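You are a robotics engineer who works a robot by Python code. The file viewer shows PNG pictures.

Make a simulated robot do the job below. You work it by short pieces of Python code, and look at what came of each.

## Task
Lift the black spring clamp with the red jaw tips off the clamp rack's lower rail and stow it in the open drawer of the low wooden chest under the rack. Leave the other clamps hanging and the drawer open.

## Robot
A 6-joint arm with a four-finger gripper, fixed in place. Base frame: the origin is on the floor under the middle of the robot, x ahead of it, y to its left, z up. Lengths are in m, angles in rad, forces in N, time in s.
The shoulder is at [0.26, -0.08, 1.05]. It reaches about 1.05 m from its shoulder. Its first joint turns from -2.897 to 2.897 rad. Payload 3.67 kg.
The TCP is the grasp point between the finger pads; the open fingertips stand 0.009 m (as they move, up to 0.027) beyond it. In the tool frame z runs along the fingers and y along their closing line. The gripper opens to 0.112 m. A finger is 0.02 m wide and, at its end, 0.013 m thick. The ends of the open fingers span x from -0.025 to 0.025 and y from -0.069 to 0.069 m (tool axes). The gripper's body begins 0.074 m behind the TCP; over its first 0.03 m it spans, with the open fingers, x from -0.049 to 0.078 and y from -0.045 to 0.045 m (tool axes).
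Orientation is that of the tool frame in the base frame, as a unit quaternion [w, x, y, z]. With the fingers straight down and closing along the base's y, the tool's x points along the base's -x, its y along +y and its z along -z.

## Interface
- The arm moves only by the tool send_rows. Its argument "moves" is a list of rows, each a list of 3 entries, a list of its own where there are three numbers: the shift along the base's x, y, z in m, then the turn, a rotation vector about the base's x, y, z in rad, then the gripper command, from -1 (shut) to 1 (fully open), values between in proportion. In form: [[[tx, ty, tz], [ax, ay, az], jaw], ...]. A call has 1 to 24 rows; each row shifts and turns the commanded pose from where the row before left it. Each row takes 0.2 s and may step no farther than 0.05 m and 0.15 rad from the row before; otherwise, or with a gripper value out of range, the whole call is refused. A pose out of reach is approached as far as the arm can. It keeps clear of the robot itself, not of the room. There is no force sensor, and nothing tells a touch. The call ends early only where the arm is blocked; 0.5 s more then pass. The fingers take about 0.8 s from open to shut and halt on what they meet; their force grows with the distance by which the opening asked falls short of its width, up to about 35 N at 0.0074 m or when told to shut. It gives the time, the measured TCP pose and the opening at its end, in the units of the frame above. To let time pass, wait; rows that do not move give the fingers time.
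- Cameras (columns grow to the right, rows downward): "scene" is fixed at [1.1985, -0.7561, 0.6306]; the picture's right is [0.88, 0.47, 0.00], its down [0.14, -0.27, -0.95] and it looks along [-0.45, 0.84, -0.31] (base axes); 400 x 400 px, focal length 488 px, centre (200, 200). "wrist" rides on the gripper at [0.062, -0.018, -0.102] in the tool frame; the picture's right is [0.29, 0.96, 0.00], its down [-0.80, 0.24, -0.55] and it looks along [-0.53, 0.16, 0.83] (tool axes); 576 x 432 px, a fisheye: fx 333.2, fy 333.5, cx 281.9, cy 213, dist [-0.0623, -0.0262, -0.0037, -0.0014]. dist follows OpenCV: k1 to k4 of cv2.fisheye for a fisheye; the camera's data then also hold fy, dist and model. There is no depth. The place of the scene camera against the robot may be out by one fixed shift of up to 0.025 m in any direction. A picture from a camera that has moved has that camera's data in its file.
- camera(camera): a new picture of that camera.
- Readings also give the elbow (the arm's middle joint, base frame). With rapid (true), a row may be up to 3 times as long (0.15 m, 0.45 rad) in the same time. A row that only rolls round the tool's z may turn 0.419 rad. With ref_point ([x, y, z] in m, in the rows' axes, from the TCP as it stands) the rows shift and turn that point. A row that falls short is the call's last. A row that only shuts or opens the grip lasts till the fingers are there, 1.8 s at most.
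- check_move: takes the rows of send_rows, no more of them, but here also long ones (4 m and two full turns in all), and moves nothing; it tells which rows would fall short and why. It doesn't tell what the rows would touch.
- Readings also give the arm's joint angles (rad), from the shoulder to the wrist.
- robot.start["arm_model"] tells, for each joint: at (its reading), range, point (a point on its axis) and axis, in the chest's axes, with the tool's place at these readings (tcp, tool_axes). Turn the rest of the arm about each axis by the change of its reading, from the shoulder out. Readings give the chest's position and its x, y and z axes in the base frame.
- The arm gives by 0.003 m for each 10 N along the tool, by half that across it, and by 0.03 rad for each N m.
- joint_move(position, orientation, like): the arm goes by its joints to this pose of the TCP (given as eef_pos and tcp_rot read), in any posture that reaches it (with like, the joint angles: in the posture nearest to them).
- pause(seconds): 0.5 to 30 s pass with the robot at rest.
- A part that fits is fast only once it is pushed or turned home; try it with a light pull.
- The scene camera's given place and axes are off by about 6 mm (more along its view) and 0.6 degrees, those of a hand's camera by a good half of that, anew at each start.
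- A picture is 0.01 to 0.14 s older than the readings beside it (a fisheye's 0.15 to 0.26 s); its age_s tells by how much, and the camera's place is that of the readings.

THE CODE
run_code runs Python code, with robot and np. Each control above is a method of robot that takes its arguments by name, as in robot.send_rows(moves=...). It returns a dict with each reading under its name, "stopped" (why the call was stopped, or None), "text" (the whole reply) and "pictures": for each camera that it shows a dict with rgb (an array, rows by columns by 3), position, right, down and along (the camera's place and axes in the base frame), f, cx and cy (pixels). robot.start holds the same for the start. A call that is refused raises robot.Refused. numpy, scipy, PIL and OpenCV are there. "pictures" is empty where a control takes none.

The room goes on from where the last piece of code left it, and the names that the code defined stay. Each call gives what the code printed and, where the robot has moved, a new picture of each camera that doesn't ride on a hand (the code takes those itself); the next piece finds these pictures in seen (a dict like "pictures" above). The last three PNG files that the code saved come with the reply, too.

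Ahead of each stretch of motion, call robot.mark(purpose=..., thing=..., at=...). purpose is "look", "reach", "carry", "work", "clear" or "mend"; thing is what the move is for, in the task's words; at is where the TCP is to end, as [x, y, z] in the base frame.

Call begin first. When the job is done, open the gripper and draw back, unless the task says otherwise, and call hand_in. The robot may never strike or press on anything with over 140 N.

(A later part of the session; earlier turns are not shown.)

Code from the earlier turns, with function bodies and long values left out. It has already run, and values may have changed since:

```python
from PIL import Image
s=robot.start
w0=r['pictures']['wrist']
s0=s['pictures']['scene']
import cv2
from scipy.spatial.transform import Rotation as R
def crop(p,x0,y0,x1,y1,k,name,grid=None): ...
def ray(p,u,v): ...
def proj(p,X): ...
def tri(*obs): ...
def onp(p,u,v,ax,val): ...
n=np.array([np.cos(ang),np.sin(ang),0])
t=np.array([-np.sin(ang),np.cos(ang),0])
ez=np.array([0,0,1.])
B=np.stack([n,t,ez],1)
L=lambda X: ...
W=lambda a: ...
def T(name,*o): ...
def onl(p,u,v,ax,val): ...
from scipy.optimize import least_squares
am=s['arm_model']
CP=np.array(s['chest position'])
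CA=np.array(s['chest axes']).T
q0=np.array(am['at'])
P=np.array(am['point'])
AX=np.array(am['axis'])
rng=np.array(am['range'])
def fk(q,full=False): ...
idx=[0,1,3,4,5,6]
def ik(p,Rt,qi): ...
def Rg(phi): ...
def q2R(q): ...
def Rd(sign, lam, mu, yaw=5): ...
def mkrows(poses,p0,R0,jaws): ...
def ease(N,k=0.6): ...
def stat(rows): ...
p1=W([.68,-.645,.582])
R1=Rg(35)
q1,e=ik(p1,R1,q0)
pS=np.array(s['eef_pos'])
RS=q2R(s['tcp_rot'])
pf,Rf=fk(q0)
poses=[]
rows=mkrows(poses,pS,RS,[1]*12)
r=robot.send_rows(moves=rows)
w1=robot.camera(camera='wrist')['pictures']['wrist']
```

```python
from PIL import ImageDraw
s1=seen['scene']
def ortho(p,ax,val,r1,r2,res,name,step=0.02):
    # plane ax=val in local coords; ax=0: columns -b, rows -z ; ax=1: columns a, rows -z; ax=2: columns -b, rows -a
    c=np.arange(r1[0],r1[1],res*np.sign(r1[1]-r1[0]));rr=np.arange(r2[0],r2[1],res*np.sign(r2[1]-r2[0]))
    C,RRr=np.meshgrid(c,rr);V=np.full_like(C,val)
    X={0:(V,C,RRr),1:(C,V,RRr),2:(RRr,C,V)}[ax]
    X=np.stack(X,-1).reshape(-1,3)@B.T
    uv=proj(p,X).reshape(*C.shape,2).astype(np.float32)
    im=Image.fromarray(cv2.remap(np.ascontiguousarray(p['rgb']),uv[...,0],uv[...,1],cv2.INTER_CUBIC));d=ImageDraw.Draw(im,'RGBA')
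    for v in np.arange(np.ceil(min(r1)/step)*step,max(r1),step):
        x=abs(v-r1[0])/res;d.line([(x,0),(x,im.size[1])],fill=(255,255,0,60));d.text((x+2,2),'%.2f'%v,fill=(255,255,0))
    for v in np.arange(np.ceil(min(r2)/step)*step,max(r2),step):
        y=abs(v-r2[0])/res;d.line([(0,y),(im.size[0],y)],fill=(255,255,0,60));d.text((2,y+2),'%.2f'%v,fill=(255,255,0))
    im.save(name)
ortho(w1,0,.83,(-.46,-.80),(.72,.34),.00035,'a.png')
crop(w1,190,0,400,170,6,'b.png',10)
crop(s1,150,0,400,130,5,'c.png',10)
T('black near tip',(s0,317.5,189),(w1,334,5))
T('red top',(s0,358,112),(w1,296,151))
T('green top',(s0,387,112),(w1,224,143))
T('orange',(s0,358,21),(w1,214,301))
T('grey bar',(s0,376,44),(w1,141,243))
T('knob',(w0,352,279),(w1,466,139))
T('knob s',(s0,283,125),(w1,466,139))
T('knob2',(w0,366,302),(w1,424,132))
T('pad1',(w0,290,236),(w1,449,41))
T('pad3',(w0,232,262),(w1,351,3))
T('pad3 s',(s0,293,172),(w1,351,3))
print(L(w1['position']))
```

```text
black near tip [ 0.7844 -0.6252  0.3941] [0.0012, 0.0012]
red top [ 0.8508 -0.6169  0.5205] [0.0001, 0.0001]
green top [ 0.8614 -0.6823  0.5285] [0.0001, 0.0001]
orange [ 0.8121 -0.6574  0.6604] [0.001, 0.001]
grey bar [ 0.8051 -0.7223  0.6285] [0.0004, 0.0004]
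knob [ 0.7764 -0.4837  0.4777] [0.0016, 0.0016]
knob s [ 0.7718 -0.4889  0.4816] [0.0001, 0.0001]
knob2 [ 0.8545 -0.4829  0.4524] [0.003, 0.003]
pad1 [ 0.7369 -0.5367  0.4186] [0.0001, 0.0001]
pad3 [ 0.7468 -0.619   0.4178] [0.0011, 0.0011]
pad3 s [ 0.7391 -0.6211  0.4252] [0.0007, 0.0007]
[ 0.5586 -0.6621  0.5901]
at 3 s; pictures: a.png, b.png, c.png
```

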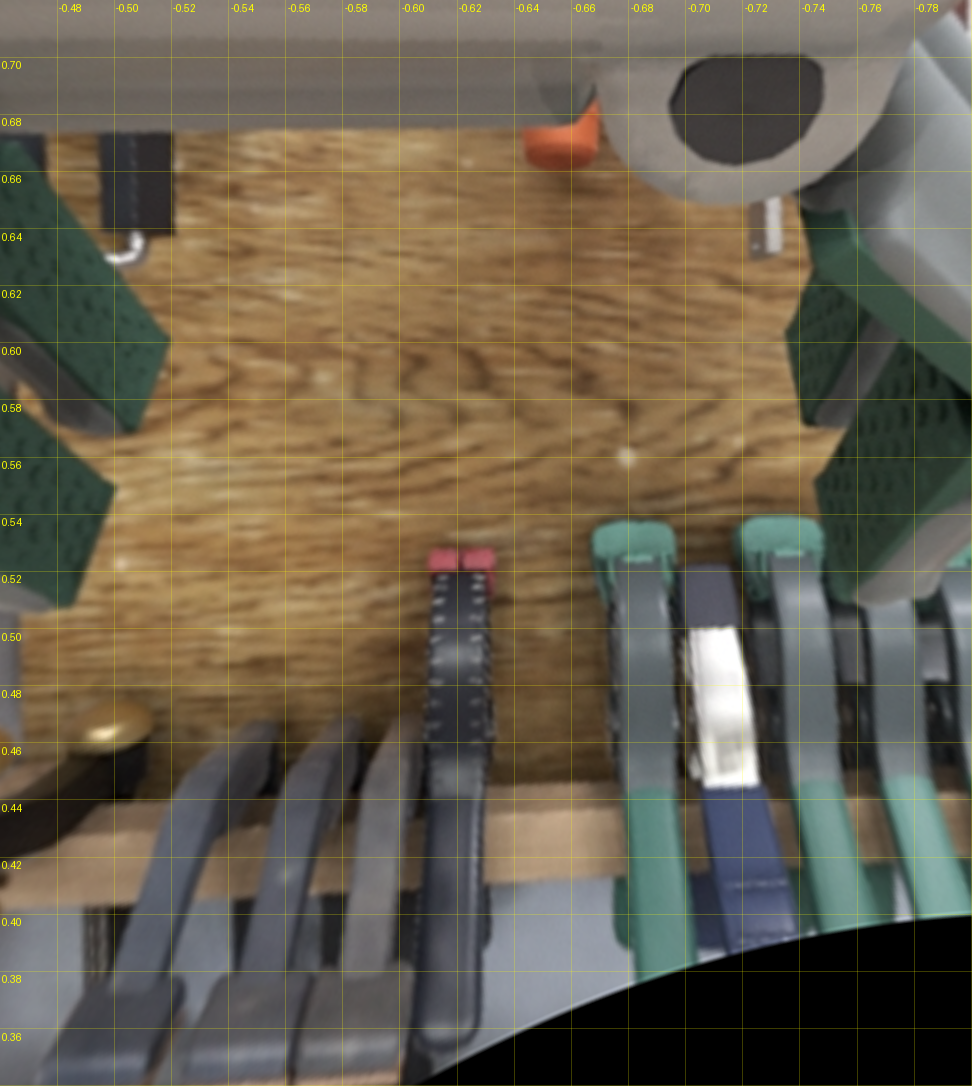

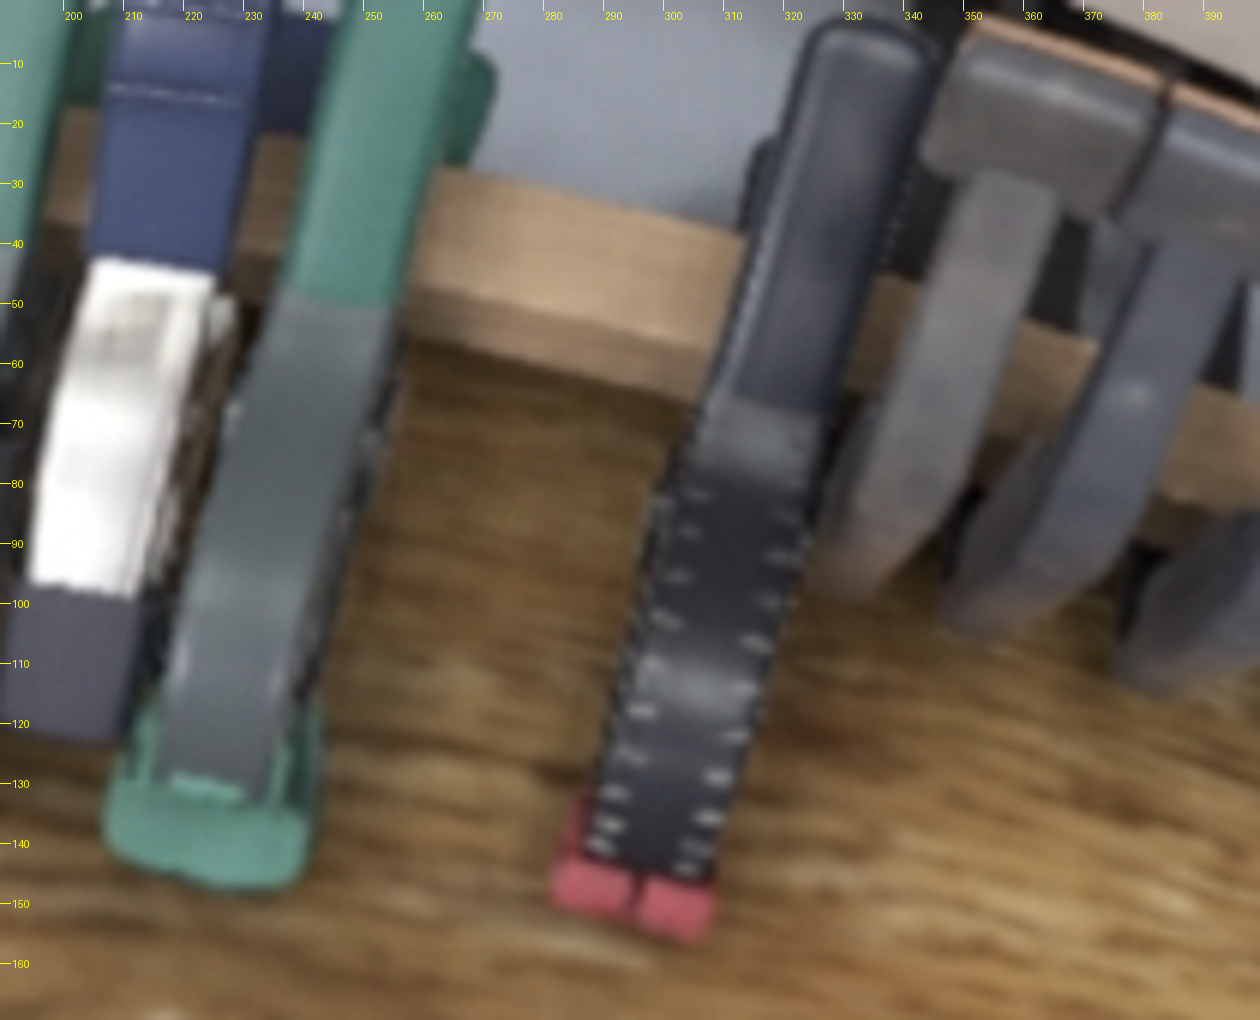

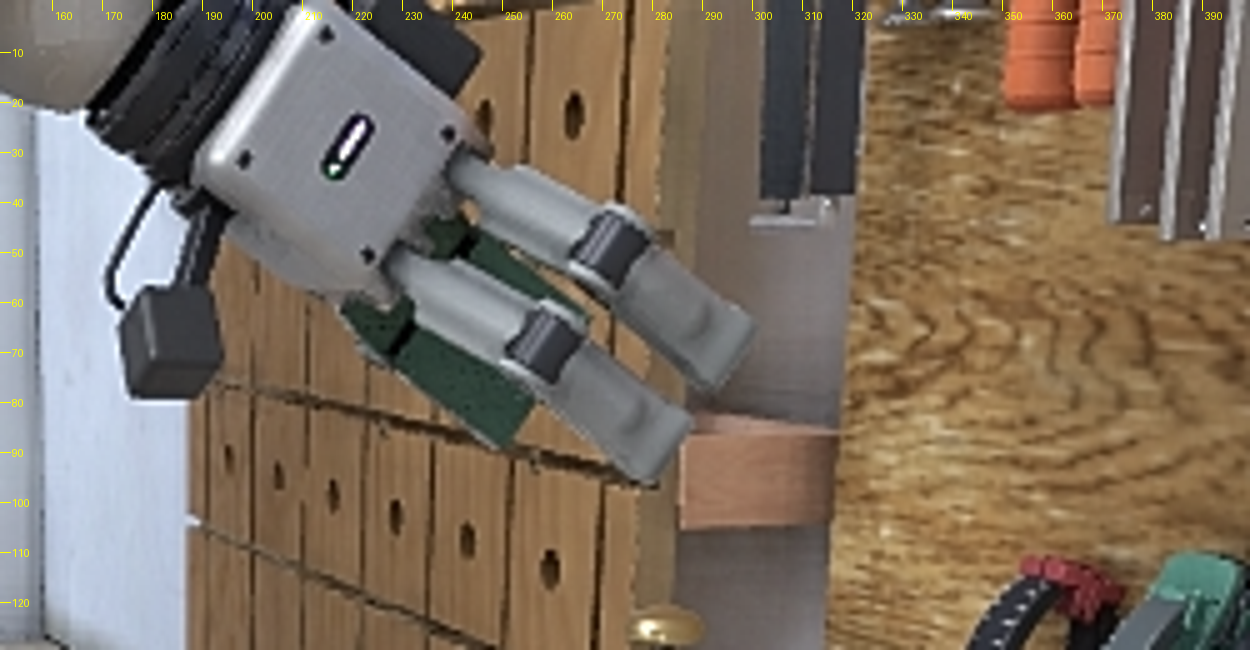

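```python
# rail front-bottom edge direction from the wrist picture (edge is horizontal)
pts=np.array([onp(w1,u,v,2,.41) for u,v in [(88,14.5),(118,14),(200,17),(236,21),(266,27.5),(311,38.5),(337,46),(368,56),(393,65),(455,92)]])
c=pts.mean(0);d=np.linalg.svd(pts-c)[2][0];print('rail',np.degrees(np.arctan2(d[1],d[0])),((pts-c)@np.array([-d[1],d[0],0])).round(4))
pts=np.array([onp(s0,u,v,2,.31) for u,v in [(83,209),(119,326)]]);d=pts[1]-pts[0];print('drawer',np.degrees(np.arctan2(d[1],d[0])))
ang=np.radians(46.0)
n=np.array([np.cos(ang),np.sin(ang),0]);t=np.array([-np.sin(ang),np.cos(ang),0]);B=np.stack([n,t,ez],1)
T('black near tip',(s0,317.5,189),(w1,334,5))
T('red top',(s0,356,112),(w1,296,151))
T('handle/jaw joint',(s0,338,157.5),(w1,319,67))
T('green top',(s0,387,112),(w1,224,143))
T('green joint',(s0,363,167),(w1,246,50))
T('orange',(s0,356,20),(w1,214,301))
T('grey bar',(s0,376,44),(w1,141,243))
T('knob',(w0,352,279),(w1,466,139))
T('pad1',(w0,290,236),(w1,449,41))
T('pad3',(w0,232,262),(w1,351,3))
T('black tip ww',(w0,246,277),(w1,334,5))
print('tcp',L(r['eef_pos']),'cam',L(w1['position']))
ortho(s0,1,-.70,(.68,.86),(.56,.36),.0002,'a.png',.01)
ortho(w1,0,.765,(-.60,-.80),(.56,.36),.0002,'b.png',.01)
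```

```text
rail 135.47575030852101 [ 0.0018 -0.0018 -0.0004  0.0016 -0.0003 -0.0008 -0.0008 -0.0005  0.
  0.0012]
drawer -43.88690334839458
black near tip [ 0.727  -0.6912  0.3941] [0.0012, 0.0012]
red top [ 0.7897 -0.689   0.5211] [0.0005, 0.0005]
handle/jaw joint [ 0.7632 -0.6886  0.4454] [0.0005, 0.0005]
green top [ 0.7986 -0.7547  0.5285] [0.0001, 0.0001]
green joint [ 0.7647 -0.7559  0.4447] [0.0006, 0.0006]
orange [ 0.7486 -0.7254  0.6607] [0.0021, 0.0021]
grey bar [ 0.7391 -0.7897  0.6285] [0.0004, 0.0004]
knob [ 0.7313 -0.5495  0.4777] [0.0016, 0.0016]
pad1 [ 0.6873 -0.5988  0.4186] [0.0001, 0.0001]
pad3 [ 0.69   -0.6817  0.4178] [0.0011, 0.0011]
black tip ww [ 0.7343 -0.6922  0.3934] [0.0033, 0.0033]
tcp [ 0.6204 -0.7007  0.5828] cam [ 0.4988 -0.7083  0.5901]
at 3 s; pictures: a.png, b.png
```

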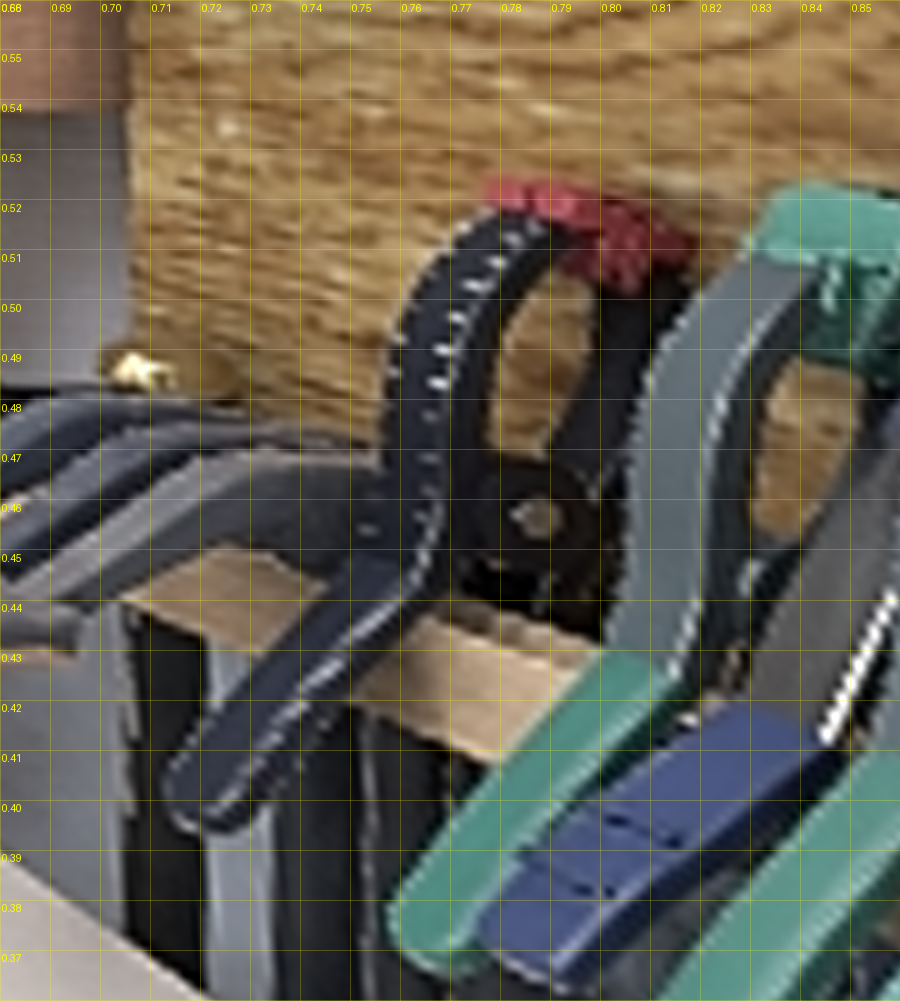

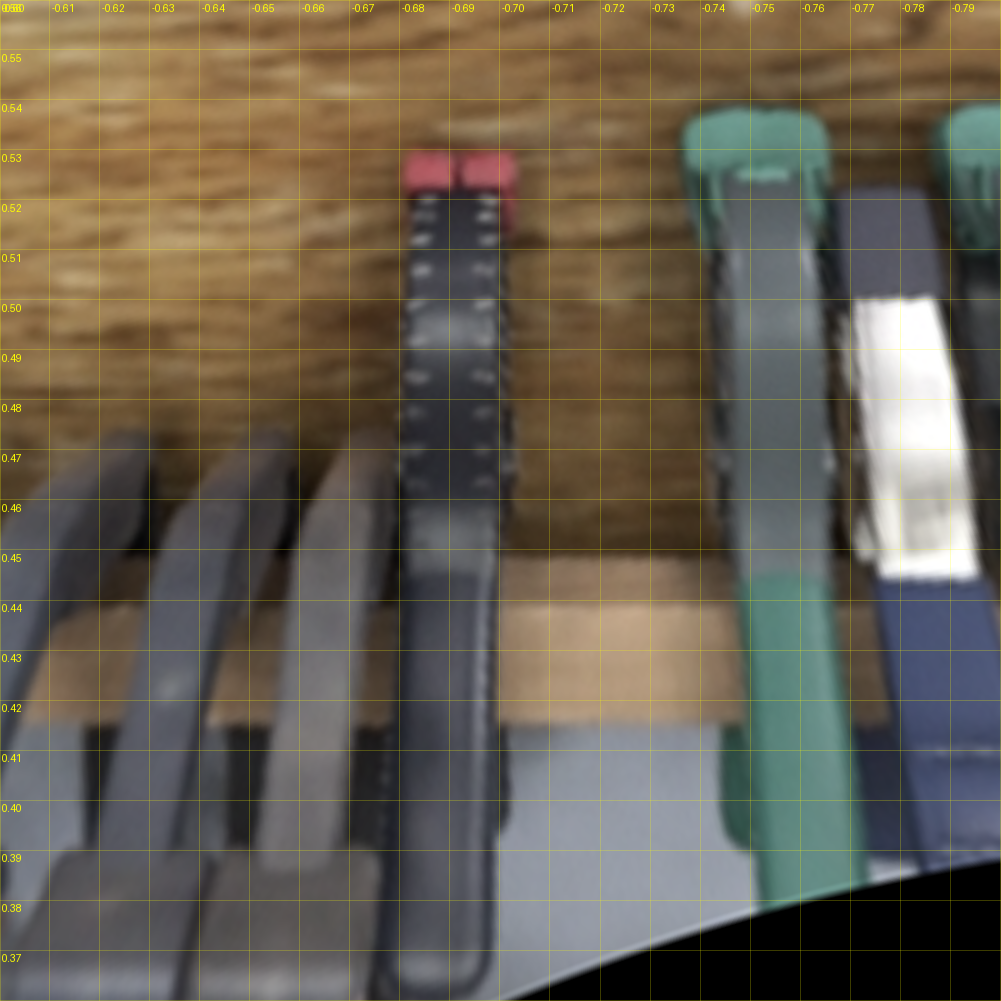

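```python
def toolproj(p,rd,pts):
    return proj(p,np.array(rd['eef_pos'])+np.array(pts)@q2R(rd['tcp_rot']).T)
pts=[[x,y,.009] for y in(-.056,.056) for x in(.025,.005,-.005,-.025)]
print(toolproj(w1,r,pts).round(1))
print(toolproj(s1,r,[[x,y,.009] for y in(-.069,-.056,.056) for x in(.025,-.025)]).round(1))
crop(w1,90,70,200,230,6,'a.png',10);crop(w1,370,160,480,320,6,'b.png',10)
G=np.array([.768,-.690,.507]);RG=Rg(30);zg=B.T@RG[:,2]
def path(r0,p_to,R_to,N,k=.6):
    p0=np.array(r0['eef_pos']);R0=q2R(r0['tcp_rot']);rv=R.from_matrix(R_to@R0.T).as_rotvec()
    return [(p0+u*(p_to-p0),R.from_rotvec(u*rv).as_matrix()@R0) for u in ease(N,k)],p0,R0
poses,p0,R0=path(r,W(G-.06*zg),RG,6)
rows=mkrows(poses,p0,R0,[.6,.2,-.2,-.2,-.2,-.2]);stat(rows);print(G-.06*zg)
```

```text
[[153.1  99.8]
 [146.3 148.1]
 [144.  170.3]
 [141.1 210.3]
 [429.6 178.8]
 [408.6 217.5]
 [398.4 235.2]
 [378.9 267.3]]
[[280.5  98.4]
 [301.5  67.5]
 [277.   97.4]
 [297.6  67.1]
 [251.4  90.3]
 [269.1  63.9]]
6 max step 0.023 0.026
[ 0.71603848 -0.69        0.537     ]
at 3 s; pictures: a.png, b.png
```

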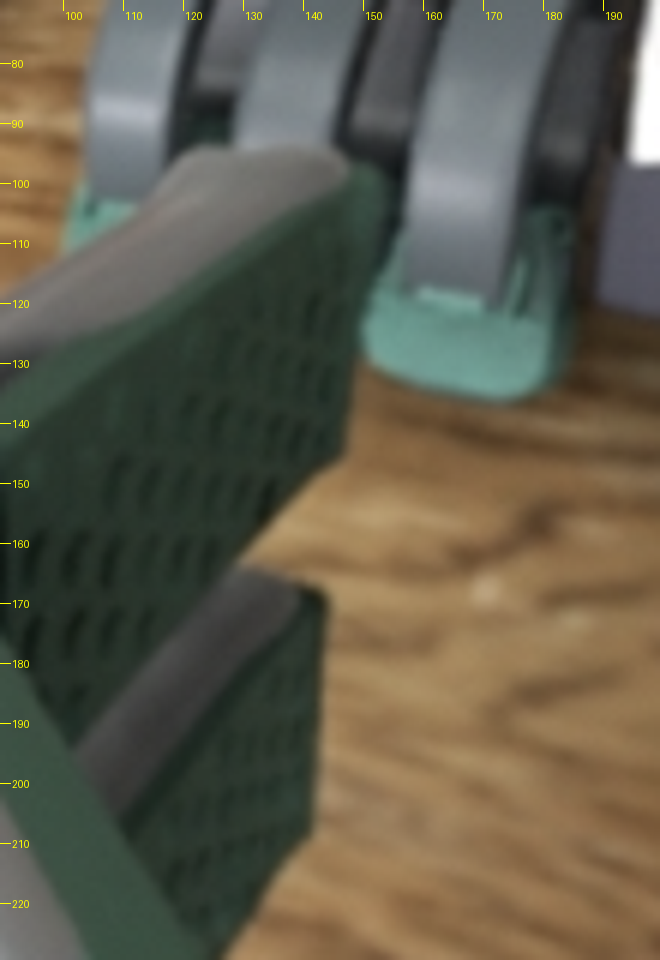

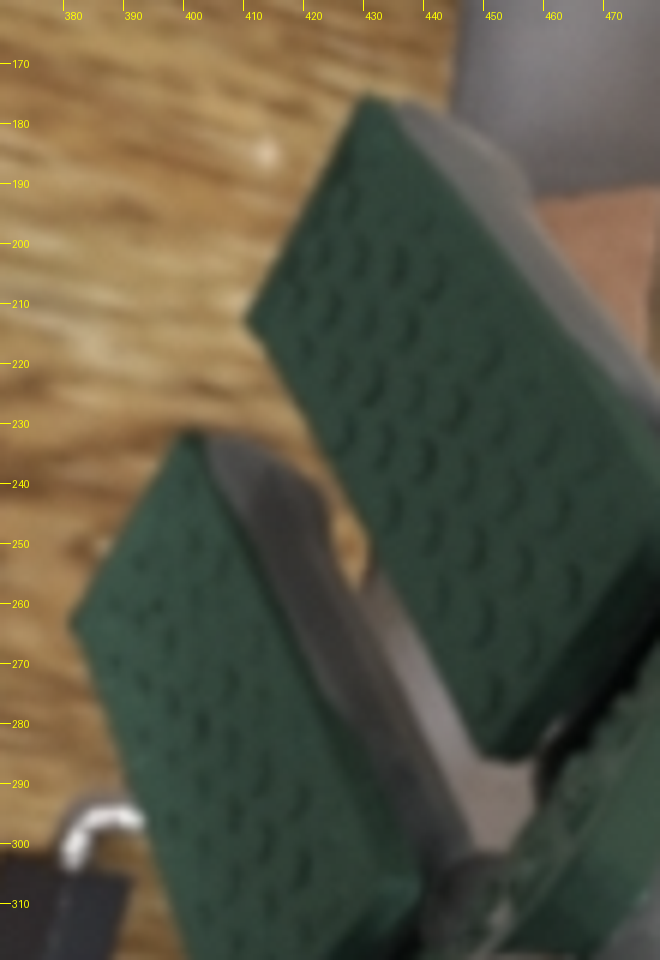

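```python
robot.mark(purpose='reach',thing='black spring clamp with the red jaw tips',at=[float(v) for v in W(G)])
r2=robot.send_rows(moves=rows);print(r2['text'])
print(L(r2['eef_pos']),R.from_matrix(q2R(r2['tcp_rot'])@RG.T).as_rotvec())
w2=robot.camera(camera='wrist')['pictures']['wrist']
s2=robot.camera(camera='scene')['pictures']['scene']
Image.fromarray(w2['rgb']).resize((1152,864),Image.LANCZOS).save('w2.png')
ortho(w2,0,.77,(-.60,-.80),(.58,.40),.0002,'b.png',.01)
ortho(s2,1,-.70,(.58,.86),(.66,.38),.0003,'a.png',.02)
```

```text
time: 5.1
eef_pos: [0.9937, 0.0374, 0.5379]
tcp_rot: [0.459, -0.338, 0.798, 0.197]
width: 0.0442
joint angles: [-0.023, 1.574, 0.0, 1.367, -0.881, -0.913, 0.18]
elbow: [0.6825, -0.0702, 1.0076]
joints allow a turn about the tool's z of: [2.793, -3.142]
chest position: [0.2619, -0.0004, 1.0475]
chest axes: [[1.0, -0.0001, -0.0019], [0.0001, 1.0, 0.0003], [0.0019, -0.0003, 1.0]]
[ 0.7172 -0.6888  0.5379] [0.00179026 0.00400583 0.00082832]
at 5 s; pictures: scene, w2.png, b.png, a.png
```

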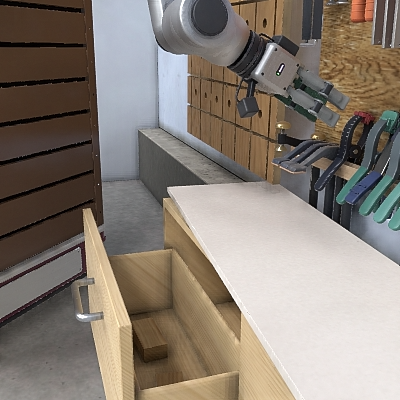

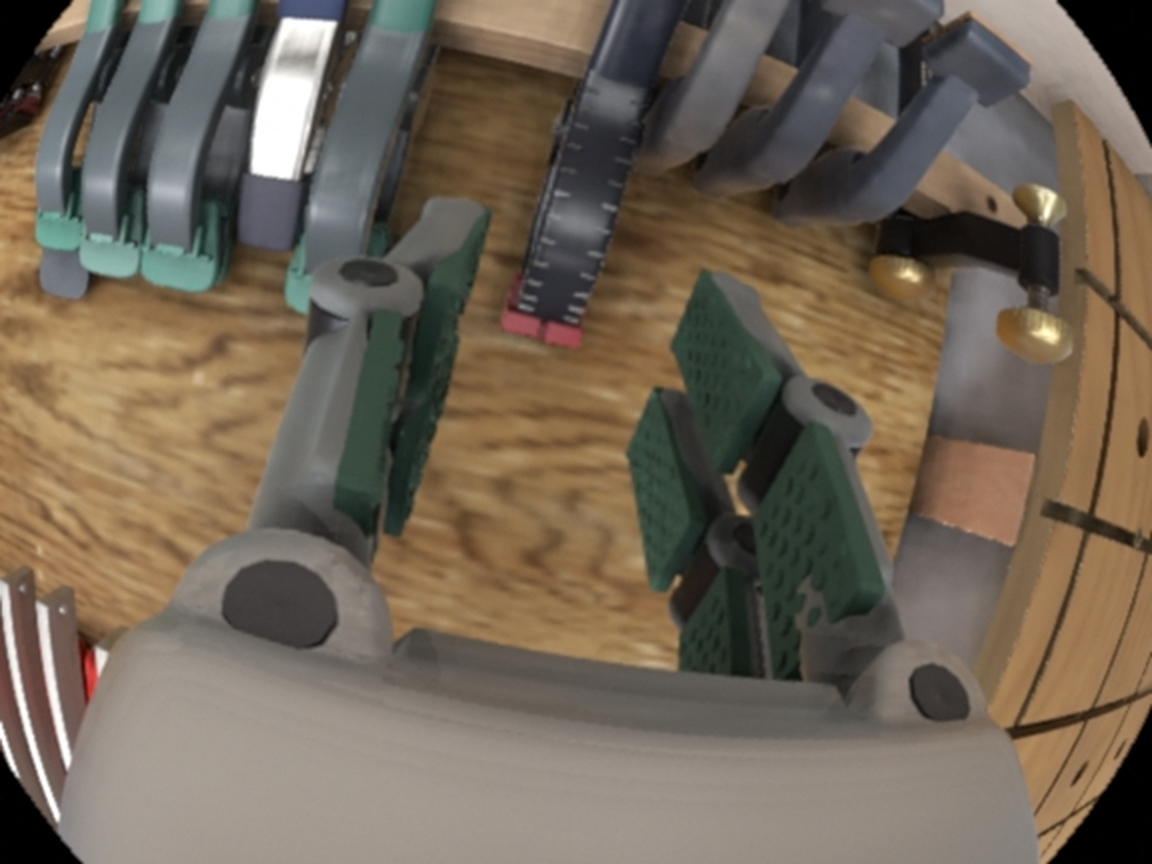

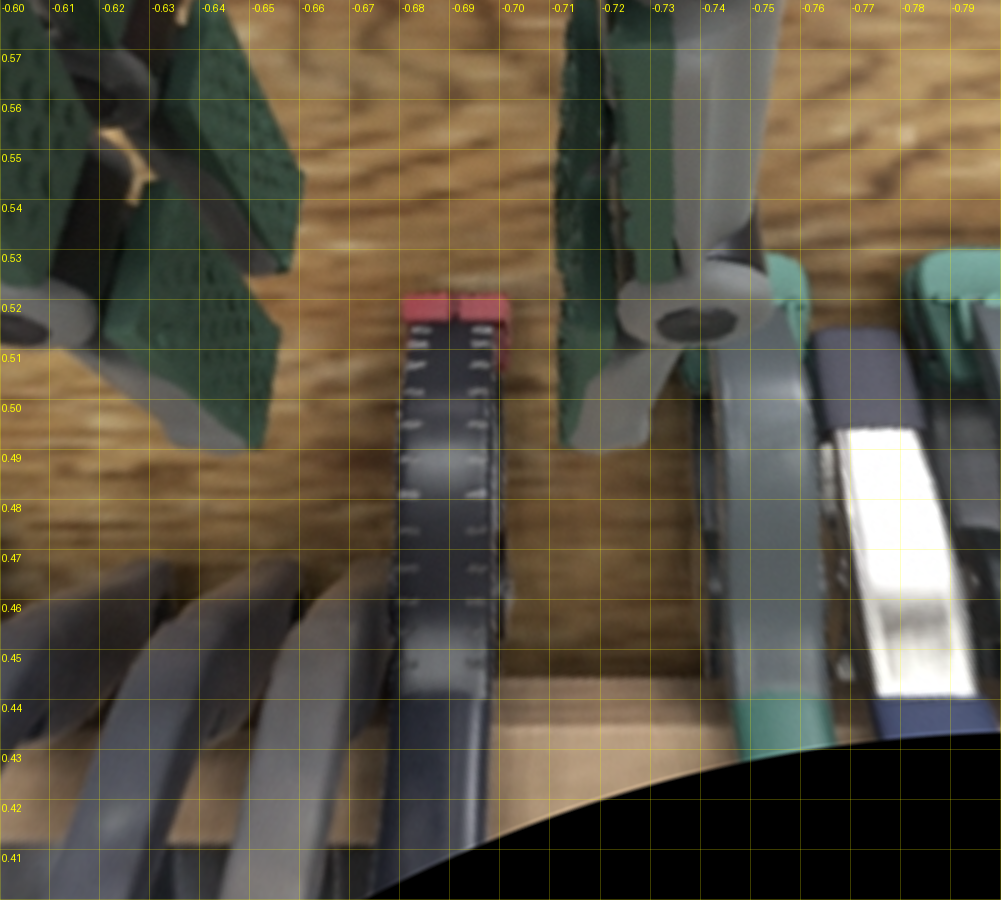

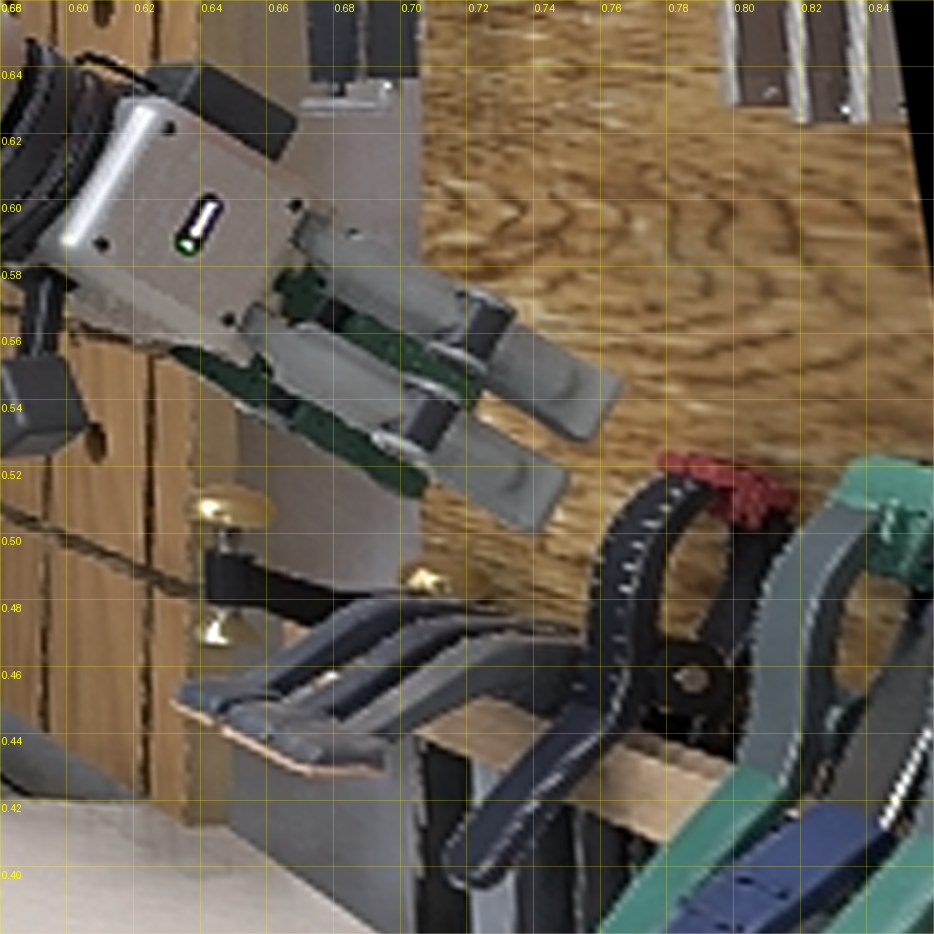

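```python
T('red top w',(w1,296,146),(w2,272.5,161))
T('red top ws',(s0,356.5,114.5),(w2,272.5,161))
T('joint w',(w1,319,67),(w2,310,40))
T('joint ws',(s0,338,157.5),(w2,310,40))
T('knob',(w1,466,139),(w2,517,167))
print(toolproj(w2,r2,[[x,y,z] for z in (.026,) for y in(-.022,.022) for x in(.025,.005,-.005,-.025)]).round(1))
def intool(p,rd,u,v,ax,val):
    o,d=ray(p,u,v);Rt=q2R(rd['tcp_rot']);o=Rt.T@(o-np.array(rd['eef_pos']));d=Rt.T@d;return (o+d*(val-o[ax])/d[ax]).round(4)
print(intool(w2,r2,245,106,0,.025),intool(w2,r2,351,135,0,.025),intool(w2,r2,314,227,0,-.025))
print('pad base',intool(w2,r2,390,189,0,.025))
print(toolproj(s2,r2,[[x,-.035,.026] for x in(.025,-.025)]).round(1))
crop(s2,280,60,400,160,8,'a.png',10)
```

```text
red top w [ 0.8032 -0.6882  0.5135] [0.001, 0.001]
red top ws [ 0.7916 -0.6883  0.5154] [0.0009, 0.0009]
joint w [ 0.7626 -0.6886  0.4457] [0.0005, 0.0005]
joint ws [ 0.7629 -0.6886  0.4449] [0.0, 0.0]
knob [ 0.7342 -0.5488  0.4778] [0.0, 0.0]
[[244.6 108.2]
 [233.  151.8]
 [227.9 172.1]
 [219.1 209. ]
 [347.5 138.2]
 [330.9 178.4]
 [323.1 197.1]
 [308.5 231.2]]
[ 0.025  -0.0222  0.0292] [0.025  0.025  0.0325] [-0.025   0.0252  0.0307]
pad base [ 0.025   0.03   -0.0127]
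[[334.1 127.7]
 [350.5  99.3]]
at 5 s; pictures: a.png
```

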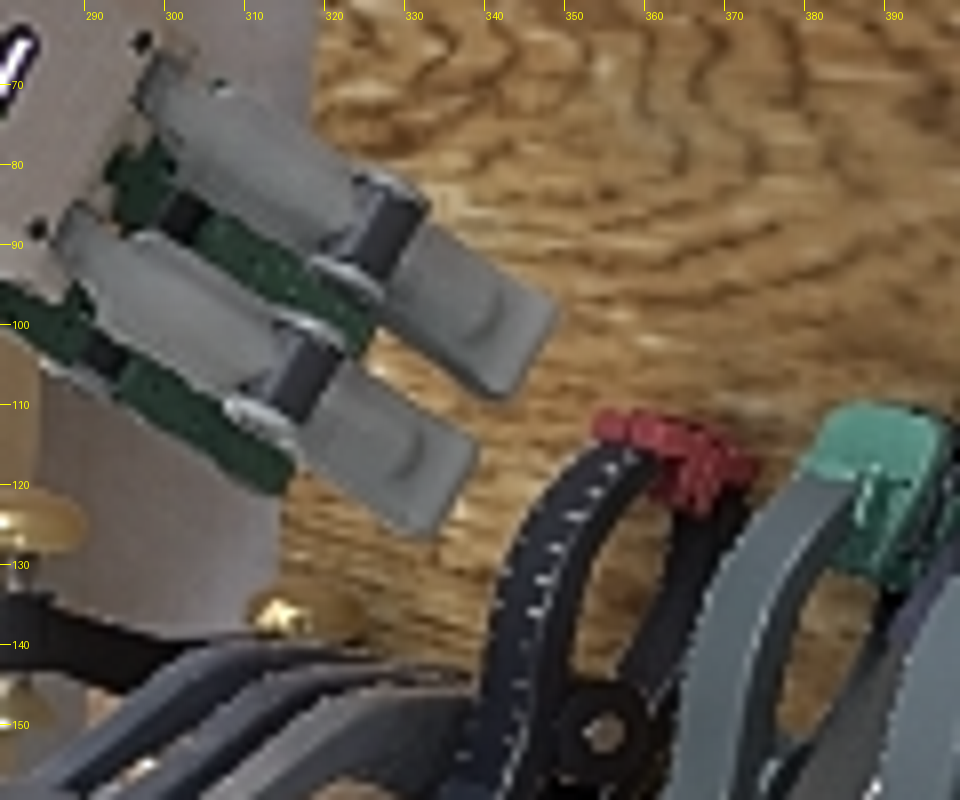

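```python
G=np.array([.770,-.6895,.505])
robot.mark(purpose='reach',thing='black spring clamp with the red jaw tips',at=[float(v) for v in W(G)])
poses,p0,R0=path(r2,W(G),RG,5,.8)
rows=mkrows(poses,p0,R0,[-.2]*5)+[[[0,0,0],[0,0,0],-1]]
r3=robot.send_rows(moves=rows);print(r3['text'])
print(L(r3['eef_pos']),R.from_matrix(q2R(r3['tcp_rot'])@RG.T).as_rotvec())
w3=robot.camera(camera='wrist')['pictures']['wrist']
s3=robot.camera(camera='scene')['pictures']['scene']
Image.fromarray(w3['rgb']).resize((1152,864),Image.LANCZOS).save('w3.png')
ortho(s3,1,-.70,(.58,.86),(.70,.36),.0003,'a.png',.02)
```

```text
time: 7.5
eef_pos: [1.0318, 0.0743, 0.5049]
tcp_rot: [0.458, -0.339, 0.798, 0.196]
width: 0.0249
joint angles: [-0.077, 1.714, 0.0, 1.091, -0.915, -0.813, 0.309]
elbow: [0.6737, -0.0485, 0.9497]
joints allow a turn about the tool's z of: [2.618, -3.316]
chest position: [0.2618, -0.0002, 1.0475]
chest axes: [[1.0, 0.0, -0.0019], [0.0, 1.0, 0.0002], [0.0019, -0.0002, 1.0]]
[ 0.7702 -0.6906  0.5049] [-0.00140096  0.00453399  0.00189322]
at 8 s; pictures: scene, w3.png, a.png
```

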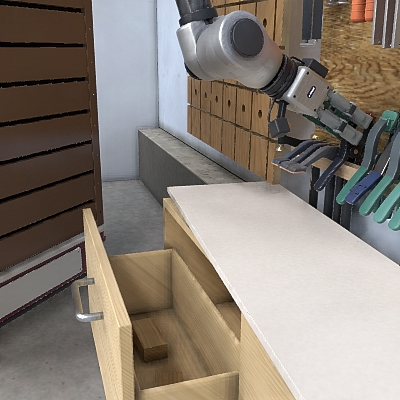

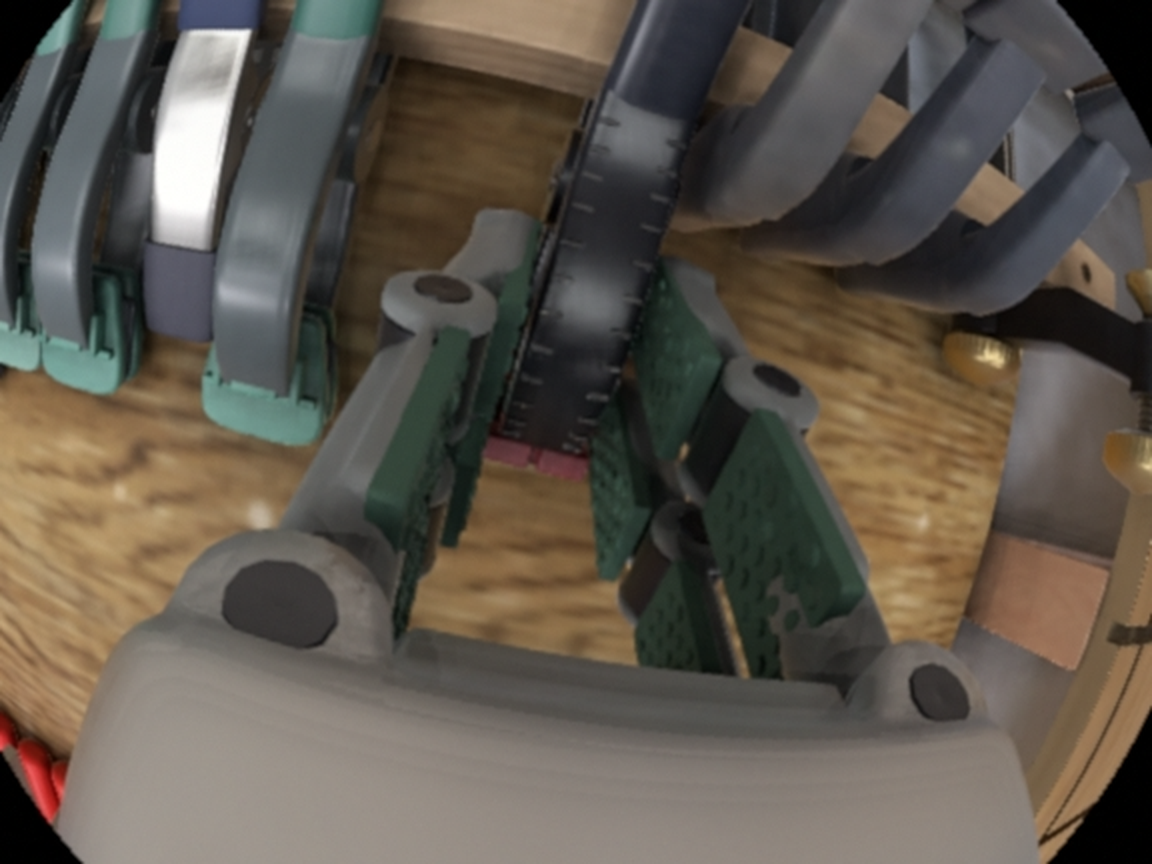

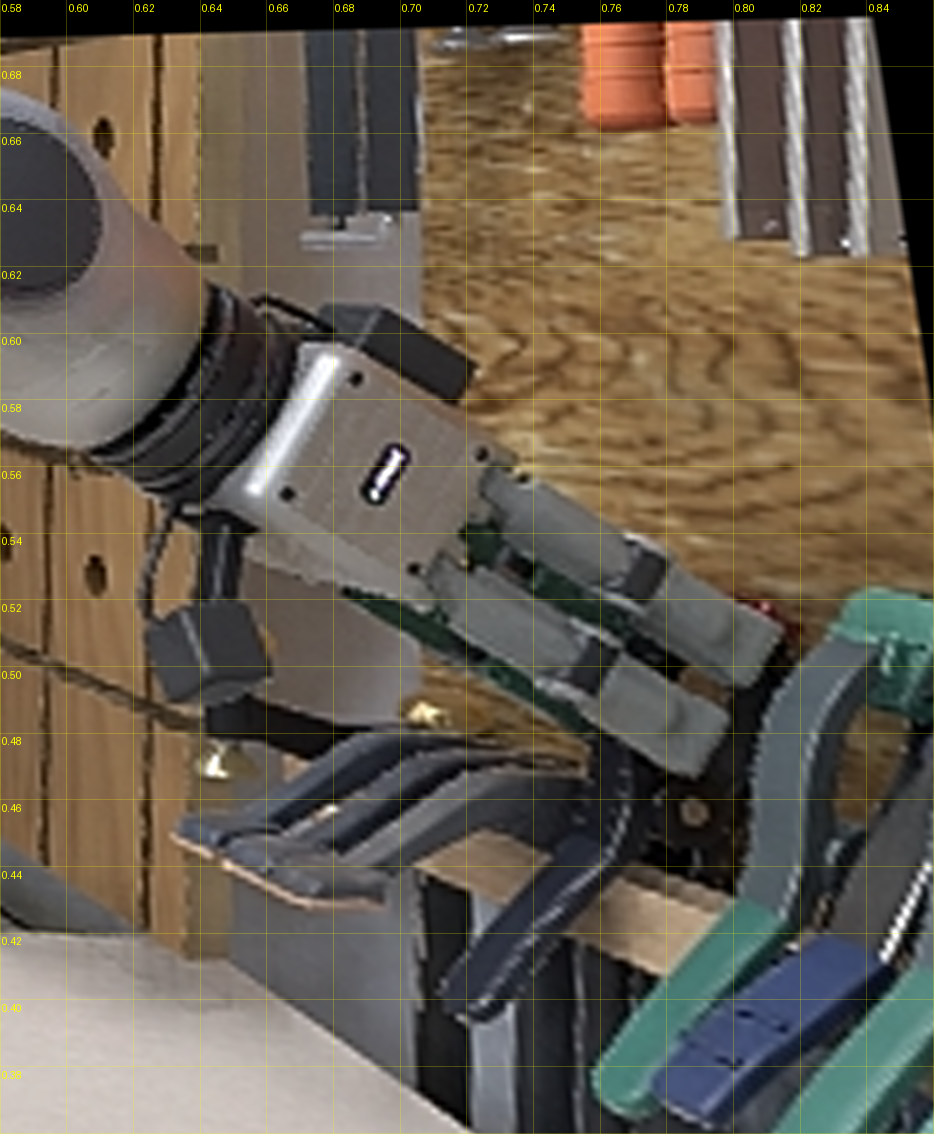

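```python
T('black far tip',(w0,270,287),(w1,322,20))
T('green far tip',(w0,235,297.5),(w1,263,7))
print(onl(w1,318,22,1,-.696),onl(w0,269,287,1,-.692))
print('rail front top',T('',(w1,285,54),(w2,255,20)), 'back top',T('',(w1,283,62),(w2,253,31)))
for nm,p,uv in [('w1 bottom',w1,(288,33)),('w1 ft',w1,(285,54)),('w1 bt',w1,(283,62)),('w2 ft',w2,(255,20)),('w2 bt',w2,(253,31)),('w3 ft',w3,(250,23)),('w3 bt',w3,(248,37))]:
    print(nm,[onl(p,*uv,0,a) for a in (.77,.79)])
crop(w0,215,265,300,325,12,'a.png',10)
```

```text
black far tip [ 0.8017 -0.6946  0.3604] [0.0007, 0.0007]
green far tip [ 0.7993 -0.7603  0.3604] [0.003, 0.003]
[ 0.8824 -0.696   0.3062] [ 0.7947 -0.692   0.3665]
 [ 0.7564 -0.7206  0.4453] [0.0001, 0.0001]
 [ 0.7892 -0.722   0.4361] [0.0005, 0.0005]
rail front top [ 0.7564 -0.7206  0.4453] back top [ 0.7892 -0.722   0.4361]
w1 bottom [array([ 0.77  , -0.7244,  0.4128]), array([ 0.79  , -0.7256,  0.3997])]
w1 ft [array([ 0.77  , -0.7213,  0.4378]), array([ 0.79  , -0.7222,  0.4265])]
w1 bt [array([ 0.77  , -0.7209,  0.4469]), array([ 0.79  , -0.7219,  0.4363])]
w2 ft [array([ 0.77  , -0.7218,  0.4375]), array([ 0.79  , -0.7236,  0.4263])]
w2 bt [array([ 0.77  , -0.7207,  0.4455]), array([ 0.79  , -0.7223,  0.4352])]
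w3 ft [array([ 0.77  , -0.7208,  0.4368]), array([ 0.79  , -0.7228,  0.4259])]
w3 bt [array([ 0.77  , -0.7196,  0.4436]), array([ 0.79  , -0.7214,  0.4339])]
at 8 s; pictures: a.png
```

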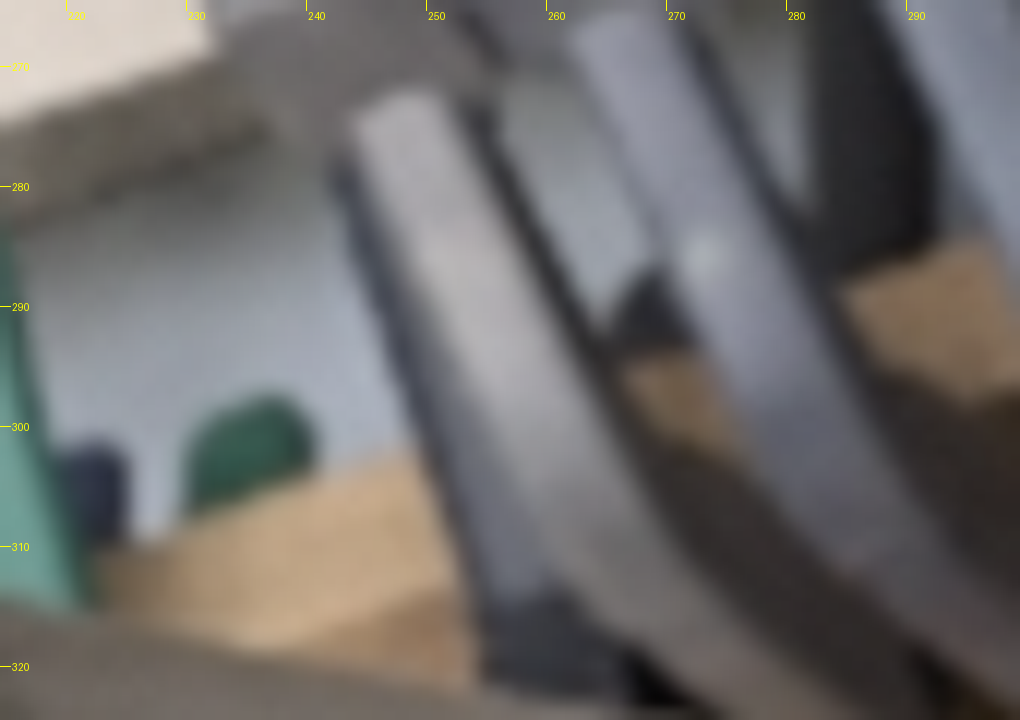

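```python
T('front near out',(s0,119,326),(w0,38,116))
T('front near in',(s0,131,324),(w0,42,121))
print('front top edge',[onl(s0,*uv,2,.311) for uv in [(83,209),(90,208),(119,326),(131,324)]])
print('top edge',[onl(w0,*uv,2,.325) for uv in [(393,34),(280,70),(150,137)]])
print('carcass',[onl(w0,*uv,2,.315) for uv in [(354,30),(280,57),(215,93)]])
print('drawer rim',[onl(s0,*uv,2,.208) for uv in [(110,255),(173,249),(238,371),(140,390)]])
print('block1 s',[onl(s0,*uv,2,.093) for uv in [(143,348),(166,343),(151,317)]])
print('block1 w',[onl(w0,*uv,2,.093) for uv in [(212,38),(224,54),(269,25),(256,9)]])
print('block2 w',[onl(w0,*uv,2,.093) for uv in [(138,83),(178,60),(186,77)]])
print('shoulder',L([.26,-.08,1.05]))
tip=np.array([.106,0,.097])
for a,b in ((.45,-.60),(.45,-.64),(.49,-.60),(.49,-.64),(.42,-.62)):
    for lam,mu in ((10,5),(18,0),(18,5),(18,10),(25,5)):
        qi=np.array([-.2,1.9,0,1.2,.6,-.3,.4]);zz=.27;Rm=Rd(1,lam,mu,0)
        while zz>.05:
            q,e=ik(W([a,b,zz]),Rm,qi)
            if e>2e-4:break
            qi=q;zz-=.002
        zz+=.002
        print(a,b,lam,mu,round(zz,3),qi.round(2),'tip',L(W([a,b,zz])+Rm@tip))
```

```text
front near out [ 0.3558 -0.8796  0.3116] [0.0024, 0.0024]
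front near in [ 0.3697 -0.8782  0.3109] [0.0018, 0.0018]
front top edge [array([ 0.3528, -0.4278,  0.311 ]), array([ 0.3669, -0.4258,  0.311 ]), array([ 0.3537, -0.8777,  0.311 ]), array([ 0.368 , -0.8779,  0.311 ])]
top edge [array([ 0.5487, -0.3786,  0.325 ]), array([ 0.5317, -0.525 ,  0.325 ]), array([ 0.5167, -0.7162,  0.325 ])]
carcass [array([ 0.5269, -0.4205,  0.315 ]), array([ 0.5183, -0.5176,  0.315 ]), array([ 0.5173, -0.6102,  0.315 ])]
drawer rim [array([ 0.3996, -0.439 ,  0.208 ]), array([ 0.533 , -0.4497,  0.208 ]), array([ 0.5101, -0.8735,  0.208 ]), array([ 0.3765, -0.8699,  0.208 ])]
block1 s [array([ 0.4285, -0.6175,  0.093 ]), array([ 0.4729, -0.6154,  0.093 ]), array([ 0.466, -0.517,  0.093])]
block1 w [array([ 0.4391, -0.6195,  0.093 ]), array([ 0.4801, -0.6172,  0.093 ]), array([ 0.4734, -0.5164,  0.093 ]), array([ 0.4324, -0.5206,  0.093 ])]
block2 w [array([ 0.4258, -0.797 ,  0.093 ]), array([ 0.4383, -0.6988,  0.093 ]), array([ 0.4777, -0.7046,  0.093 ])]
shoulder [ 0.1231 -0.2426  1.05  ]
0.45 -0.6 10 5 0.218 [ 0.12  2.05  0.    0.85  2.41 -0.06 -1.76] tip [ 0.4599 -0.5125  0.1045]
0.45 -0.6 18 0 0.222 [-0.05  2.06  0.    0.81  1.82 -0.23 -1.04] tip [ 0.45   -0.5292  0.097 ]
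0.45 -0.6 18 5 0.22 [-0.08  2.06  0.    0.84  1.4  -0.18 -0.55] tip [ 0.4609 -0.5292  0.0955]
0.45 -0.6 18 10 0.222 [-0.16  2.06  0.    0.97  0.63 -0.25  0.31] tip [ 0.4717 -0.5292  0.0989]
0.45 -0.6 25 5 0.228 [-0.18  2.06  0.    0.9   1.12 -0.34 -0.18] tip [ 0.4616 -0.5449  0.0958]
0.45 -0.64 10 5 0.272 [-0.2  1.9  0.   1.2  0.6 -0.3  0.4] tip [ 0.4599 -0.5525  0.1585]
0.45 -0.64 18 0 0.23 [ 0.04  2.05  0.    0.75  2.01 -0.23 -1.32] tip [ 0.45   -0.5692  0.105 ]
0.45 -0.64 18 5 0.226 [ 0.04  2.06  0.    0.77  1.74 -0.15 -1.02] tip [ 0.4609 -0.5692  0.1015]
0.45 -0.64 18 10 0.226 [-0.06  2.06  0.    0.85  0.83 -0.16  0.01] tip [ 0.4717 -0.5692  0.1029]
0.45 -0.64 25 5 0.232 [-0.09  2.06  0.    0.82  1.23 -0.29 -0.4 ] tip [ 0.4616 -0.5849  0.0998]
0.49 -0.6 10 5 0.272 [-0.2  1.9  0.   1.2  0.6 -0.3  0.4] tip [ 0.4999 -0.5125  0.1585]
0.49 -0.6 18 0 0.23 [-0.07  2.06  0.    0.74  2.07 -0.26 -1.27] tip [ 0.49   -0.5292  0.105 ]
0.49 -0.6 18 5 0.226 [-0.08  2.06  0.    0.76  1.82 -0.18 -0.99] tip [ 0.5009 -0.5292  0.1015]
0.49 -0.6 18 10 0.226 [-0.15  2.06  0.    0.81  1.19 -0.16 -0.27] tip [ 0.5117 -0.5292  0.1029]
0.49 -0.6 25 5 0.234 [-0.19  2.06  0.    0.81  1.42 -0.31 -0.48] tip [ 0.5016 -0.5449  0.1018]
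0.49 -0.64 10 5 0.272 [-0.2  1.9  0.   1.2  0.6 -0.3  0.4] tip [ 0.4999 -0.5525  0.1585]
0.49 -0.64 18 0 0.24 [ 0.01  2.05  0.    0.69  2.22 -0.27 -1.5 ] tip [ 0.49   -0.5692  0.115 ]
0.49 -0.64 18 5 0.234 [ 0.02  2.06  0.    0.71  2.08 -0.17 -1.35] tip [ 0.5009 -0.5692  0.1095]
0.49 -0.64 18 10 0.232 [ 0.    2.06  0.    0.72  1.71 -0.1  -0.93] tip [ 0.5117 -0.5692  0.1089]
0.49 -0.64 25 5 0.24 [-0.1   2.06  0.    0.74  1.56 -0.27 -0.72] tip [ 0.5016 -0.5849  0.1078]
0.42 -0.62 10 5 0.272 [-0.2  1.9  0.   1.2  0.6 -0.3  0.4] tip [ 0.4299 -0.5325  0.1585]
0.42 -0.62 18 0 0.22 [ 0.02  2.06  0.    0.82  1.7  -0.21 -0.98] tip [ 0.42   -0.5492  0.095 ]
0.42 -0.62 18 5 0.22 [-0.04  2.06  0.    0.88  1.15 -0.18 -0.35] tip [ 0.4309 -0.5492  0.0955]
0.42 -0.62 18 10 0.22 [-0.09  2.06  0.    1.    0.46 -0.29  0.42] tip [ 0.4417 -0.5492  0.0969]
0.42 -0.62 25 5 0.228 [-0.12  2.06  0.    0.95  0.94 -0.35 -0.05] tip [ 0.4316 -0.5649  0.0958]
at 8 s; pictures: none, as the robot has not moved
```

```python
p0=np.array(r3['eef_pos']);R0=q2R(r3['tcp_rot'])
piv=W([.80,-.69,.365]);poses=[]
for u in ease(7,.8):
    Rr=R.from_rotvec(t*np.radians(-6)*u).as_matrix()
    pv=piv+W([.002*min(1,3*u),-.003*min(1,3*u),.095*u])
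    poses.append((pv+Rr@(p0-piv),Rr@R0))
rows=mkrows(poses,p0,R0,[-1]*7);stat(rows);print(L(poses[-1][0]))
robot.mark(purpose='carry',thing='black spring clamp with the red jaw tips',at=[float(v) for v in W([.447,-.62,.222])])
r4=robot.send_rows(moves=rows);print(r4['text'])
print(L(r4['eef_pos']))
w4=robot.camera(camera='wrist')['pictures']['wrist']
s4=robot.camera(camera='scene')['pictures']['scene']
Image.fromarray(w4['rgb']).resize((1152,864),Image.LANCZOS).save('w4.png')
ortho(s4,1,-.70,(.58,.86),(.70,.36),.0003,'a.png',.02)
```

```text
7 max step 0.019 0.022
[ 0.7577 -0.6936  0.596 ]
time: 9.4
eef_pos: [1.0256, 0.062, 0.5963]
tcp_rot: [0.499, -0.328, 0.774, 0.21]
width: 0.0249
joint angles: [-0.054, 1.511, 0.0, 1.365, -0.857, -0.962, 0.215]
elbow: [0.6855, -0.0563, 1.0367]
joints allow a turn about the tool's z of: [2.793, -3.142]
chest position: [0.2619, -0.0003, 1.0475]
chest axes: [[1.0, 0.0, -0.0019], [0.0, 1.0, 0.0002], [0.0019, -0.0002, 1.0]]
[ 0.757  -0.6947  0.5963]
at 9 s; pictures: scene, w4.png, a.png
```

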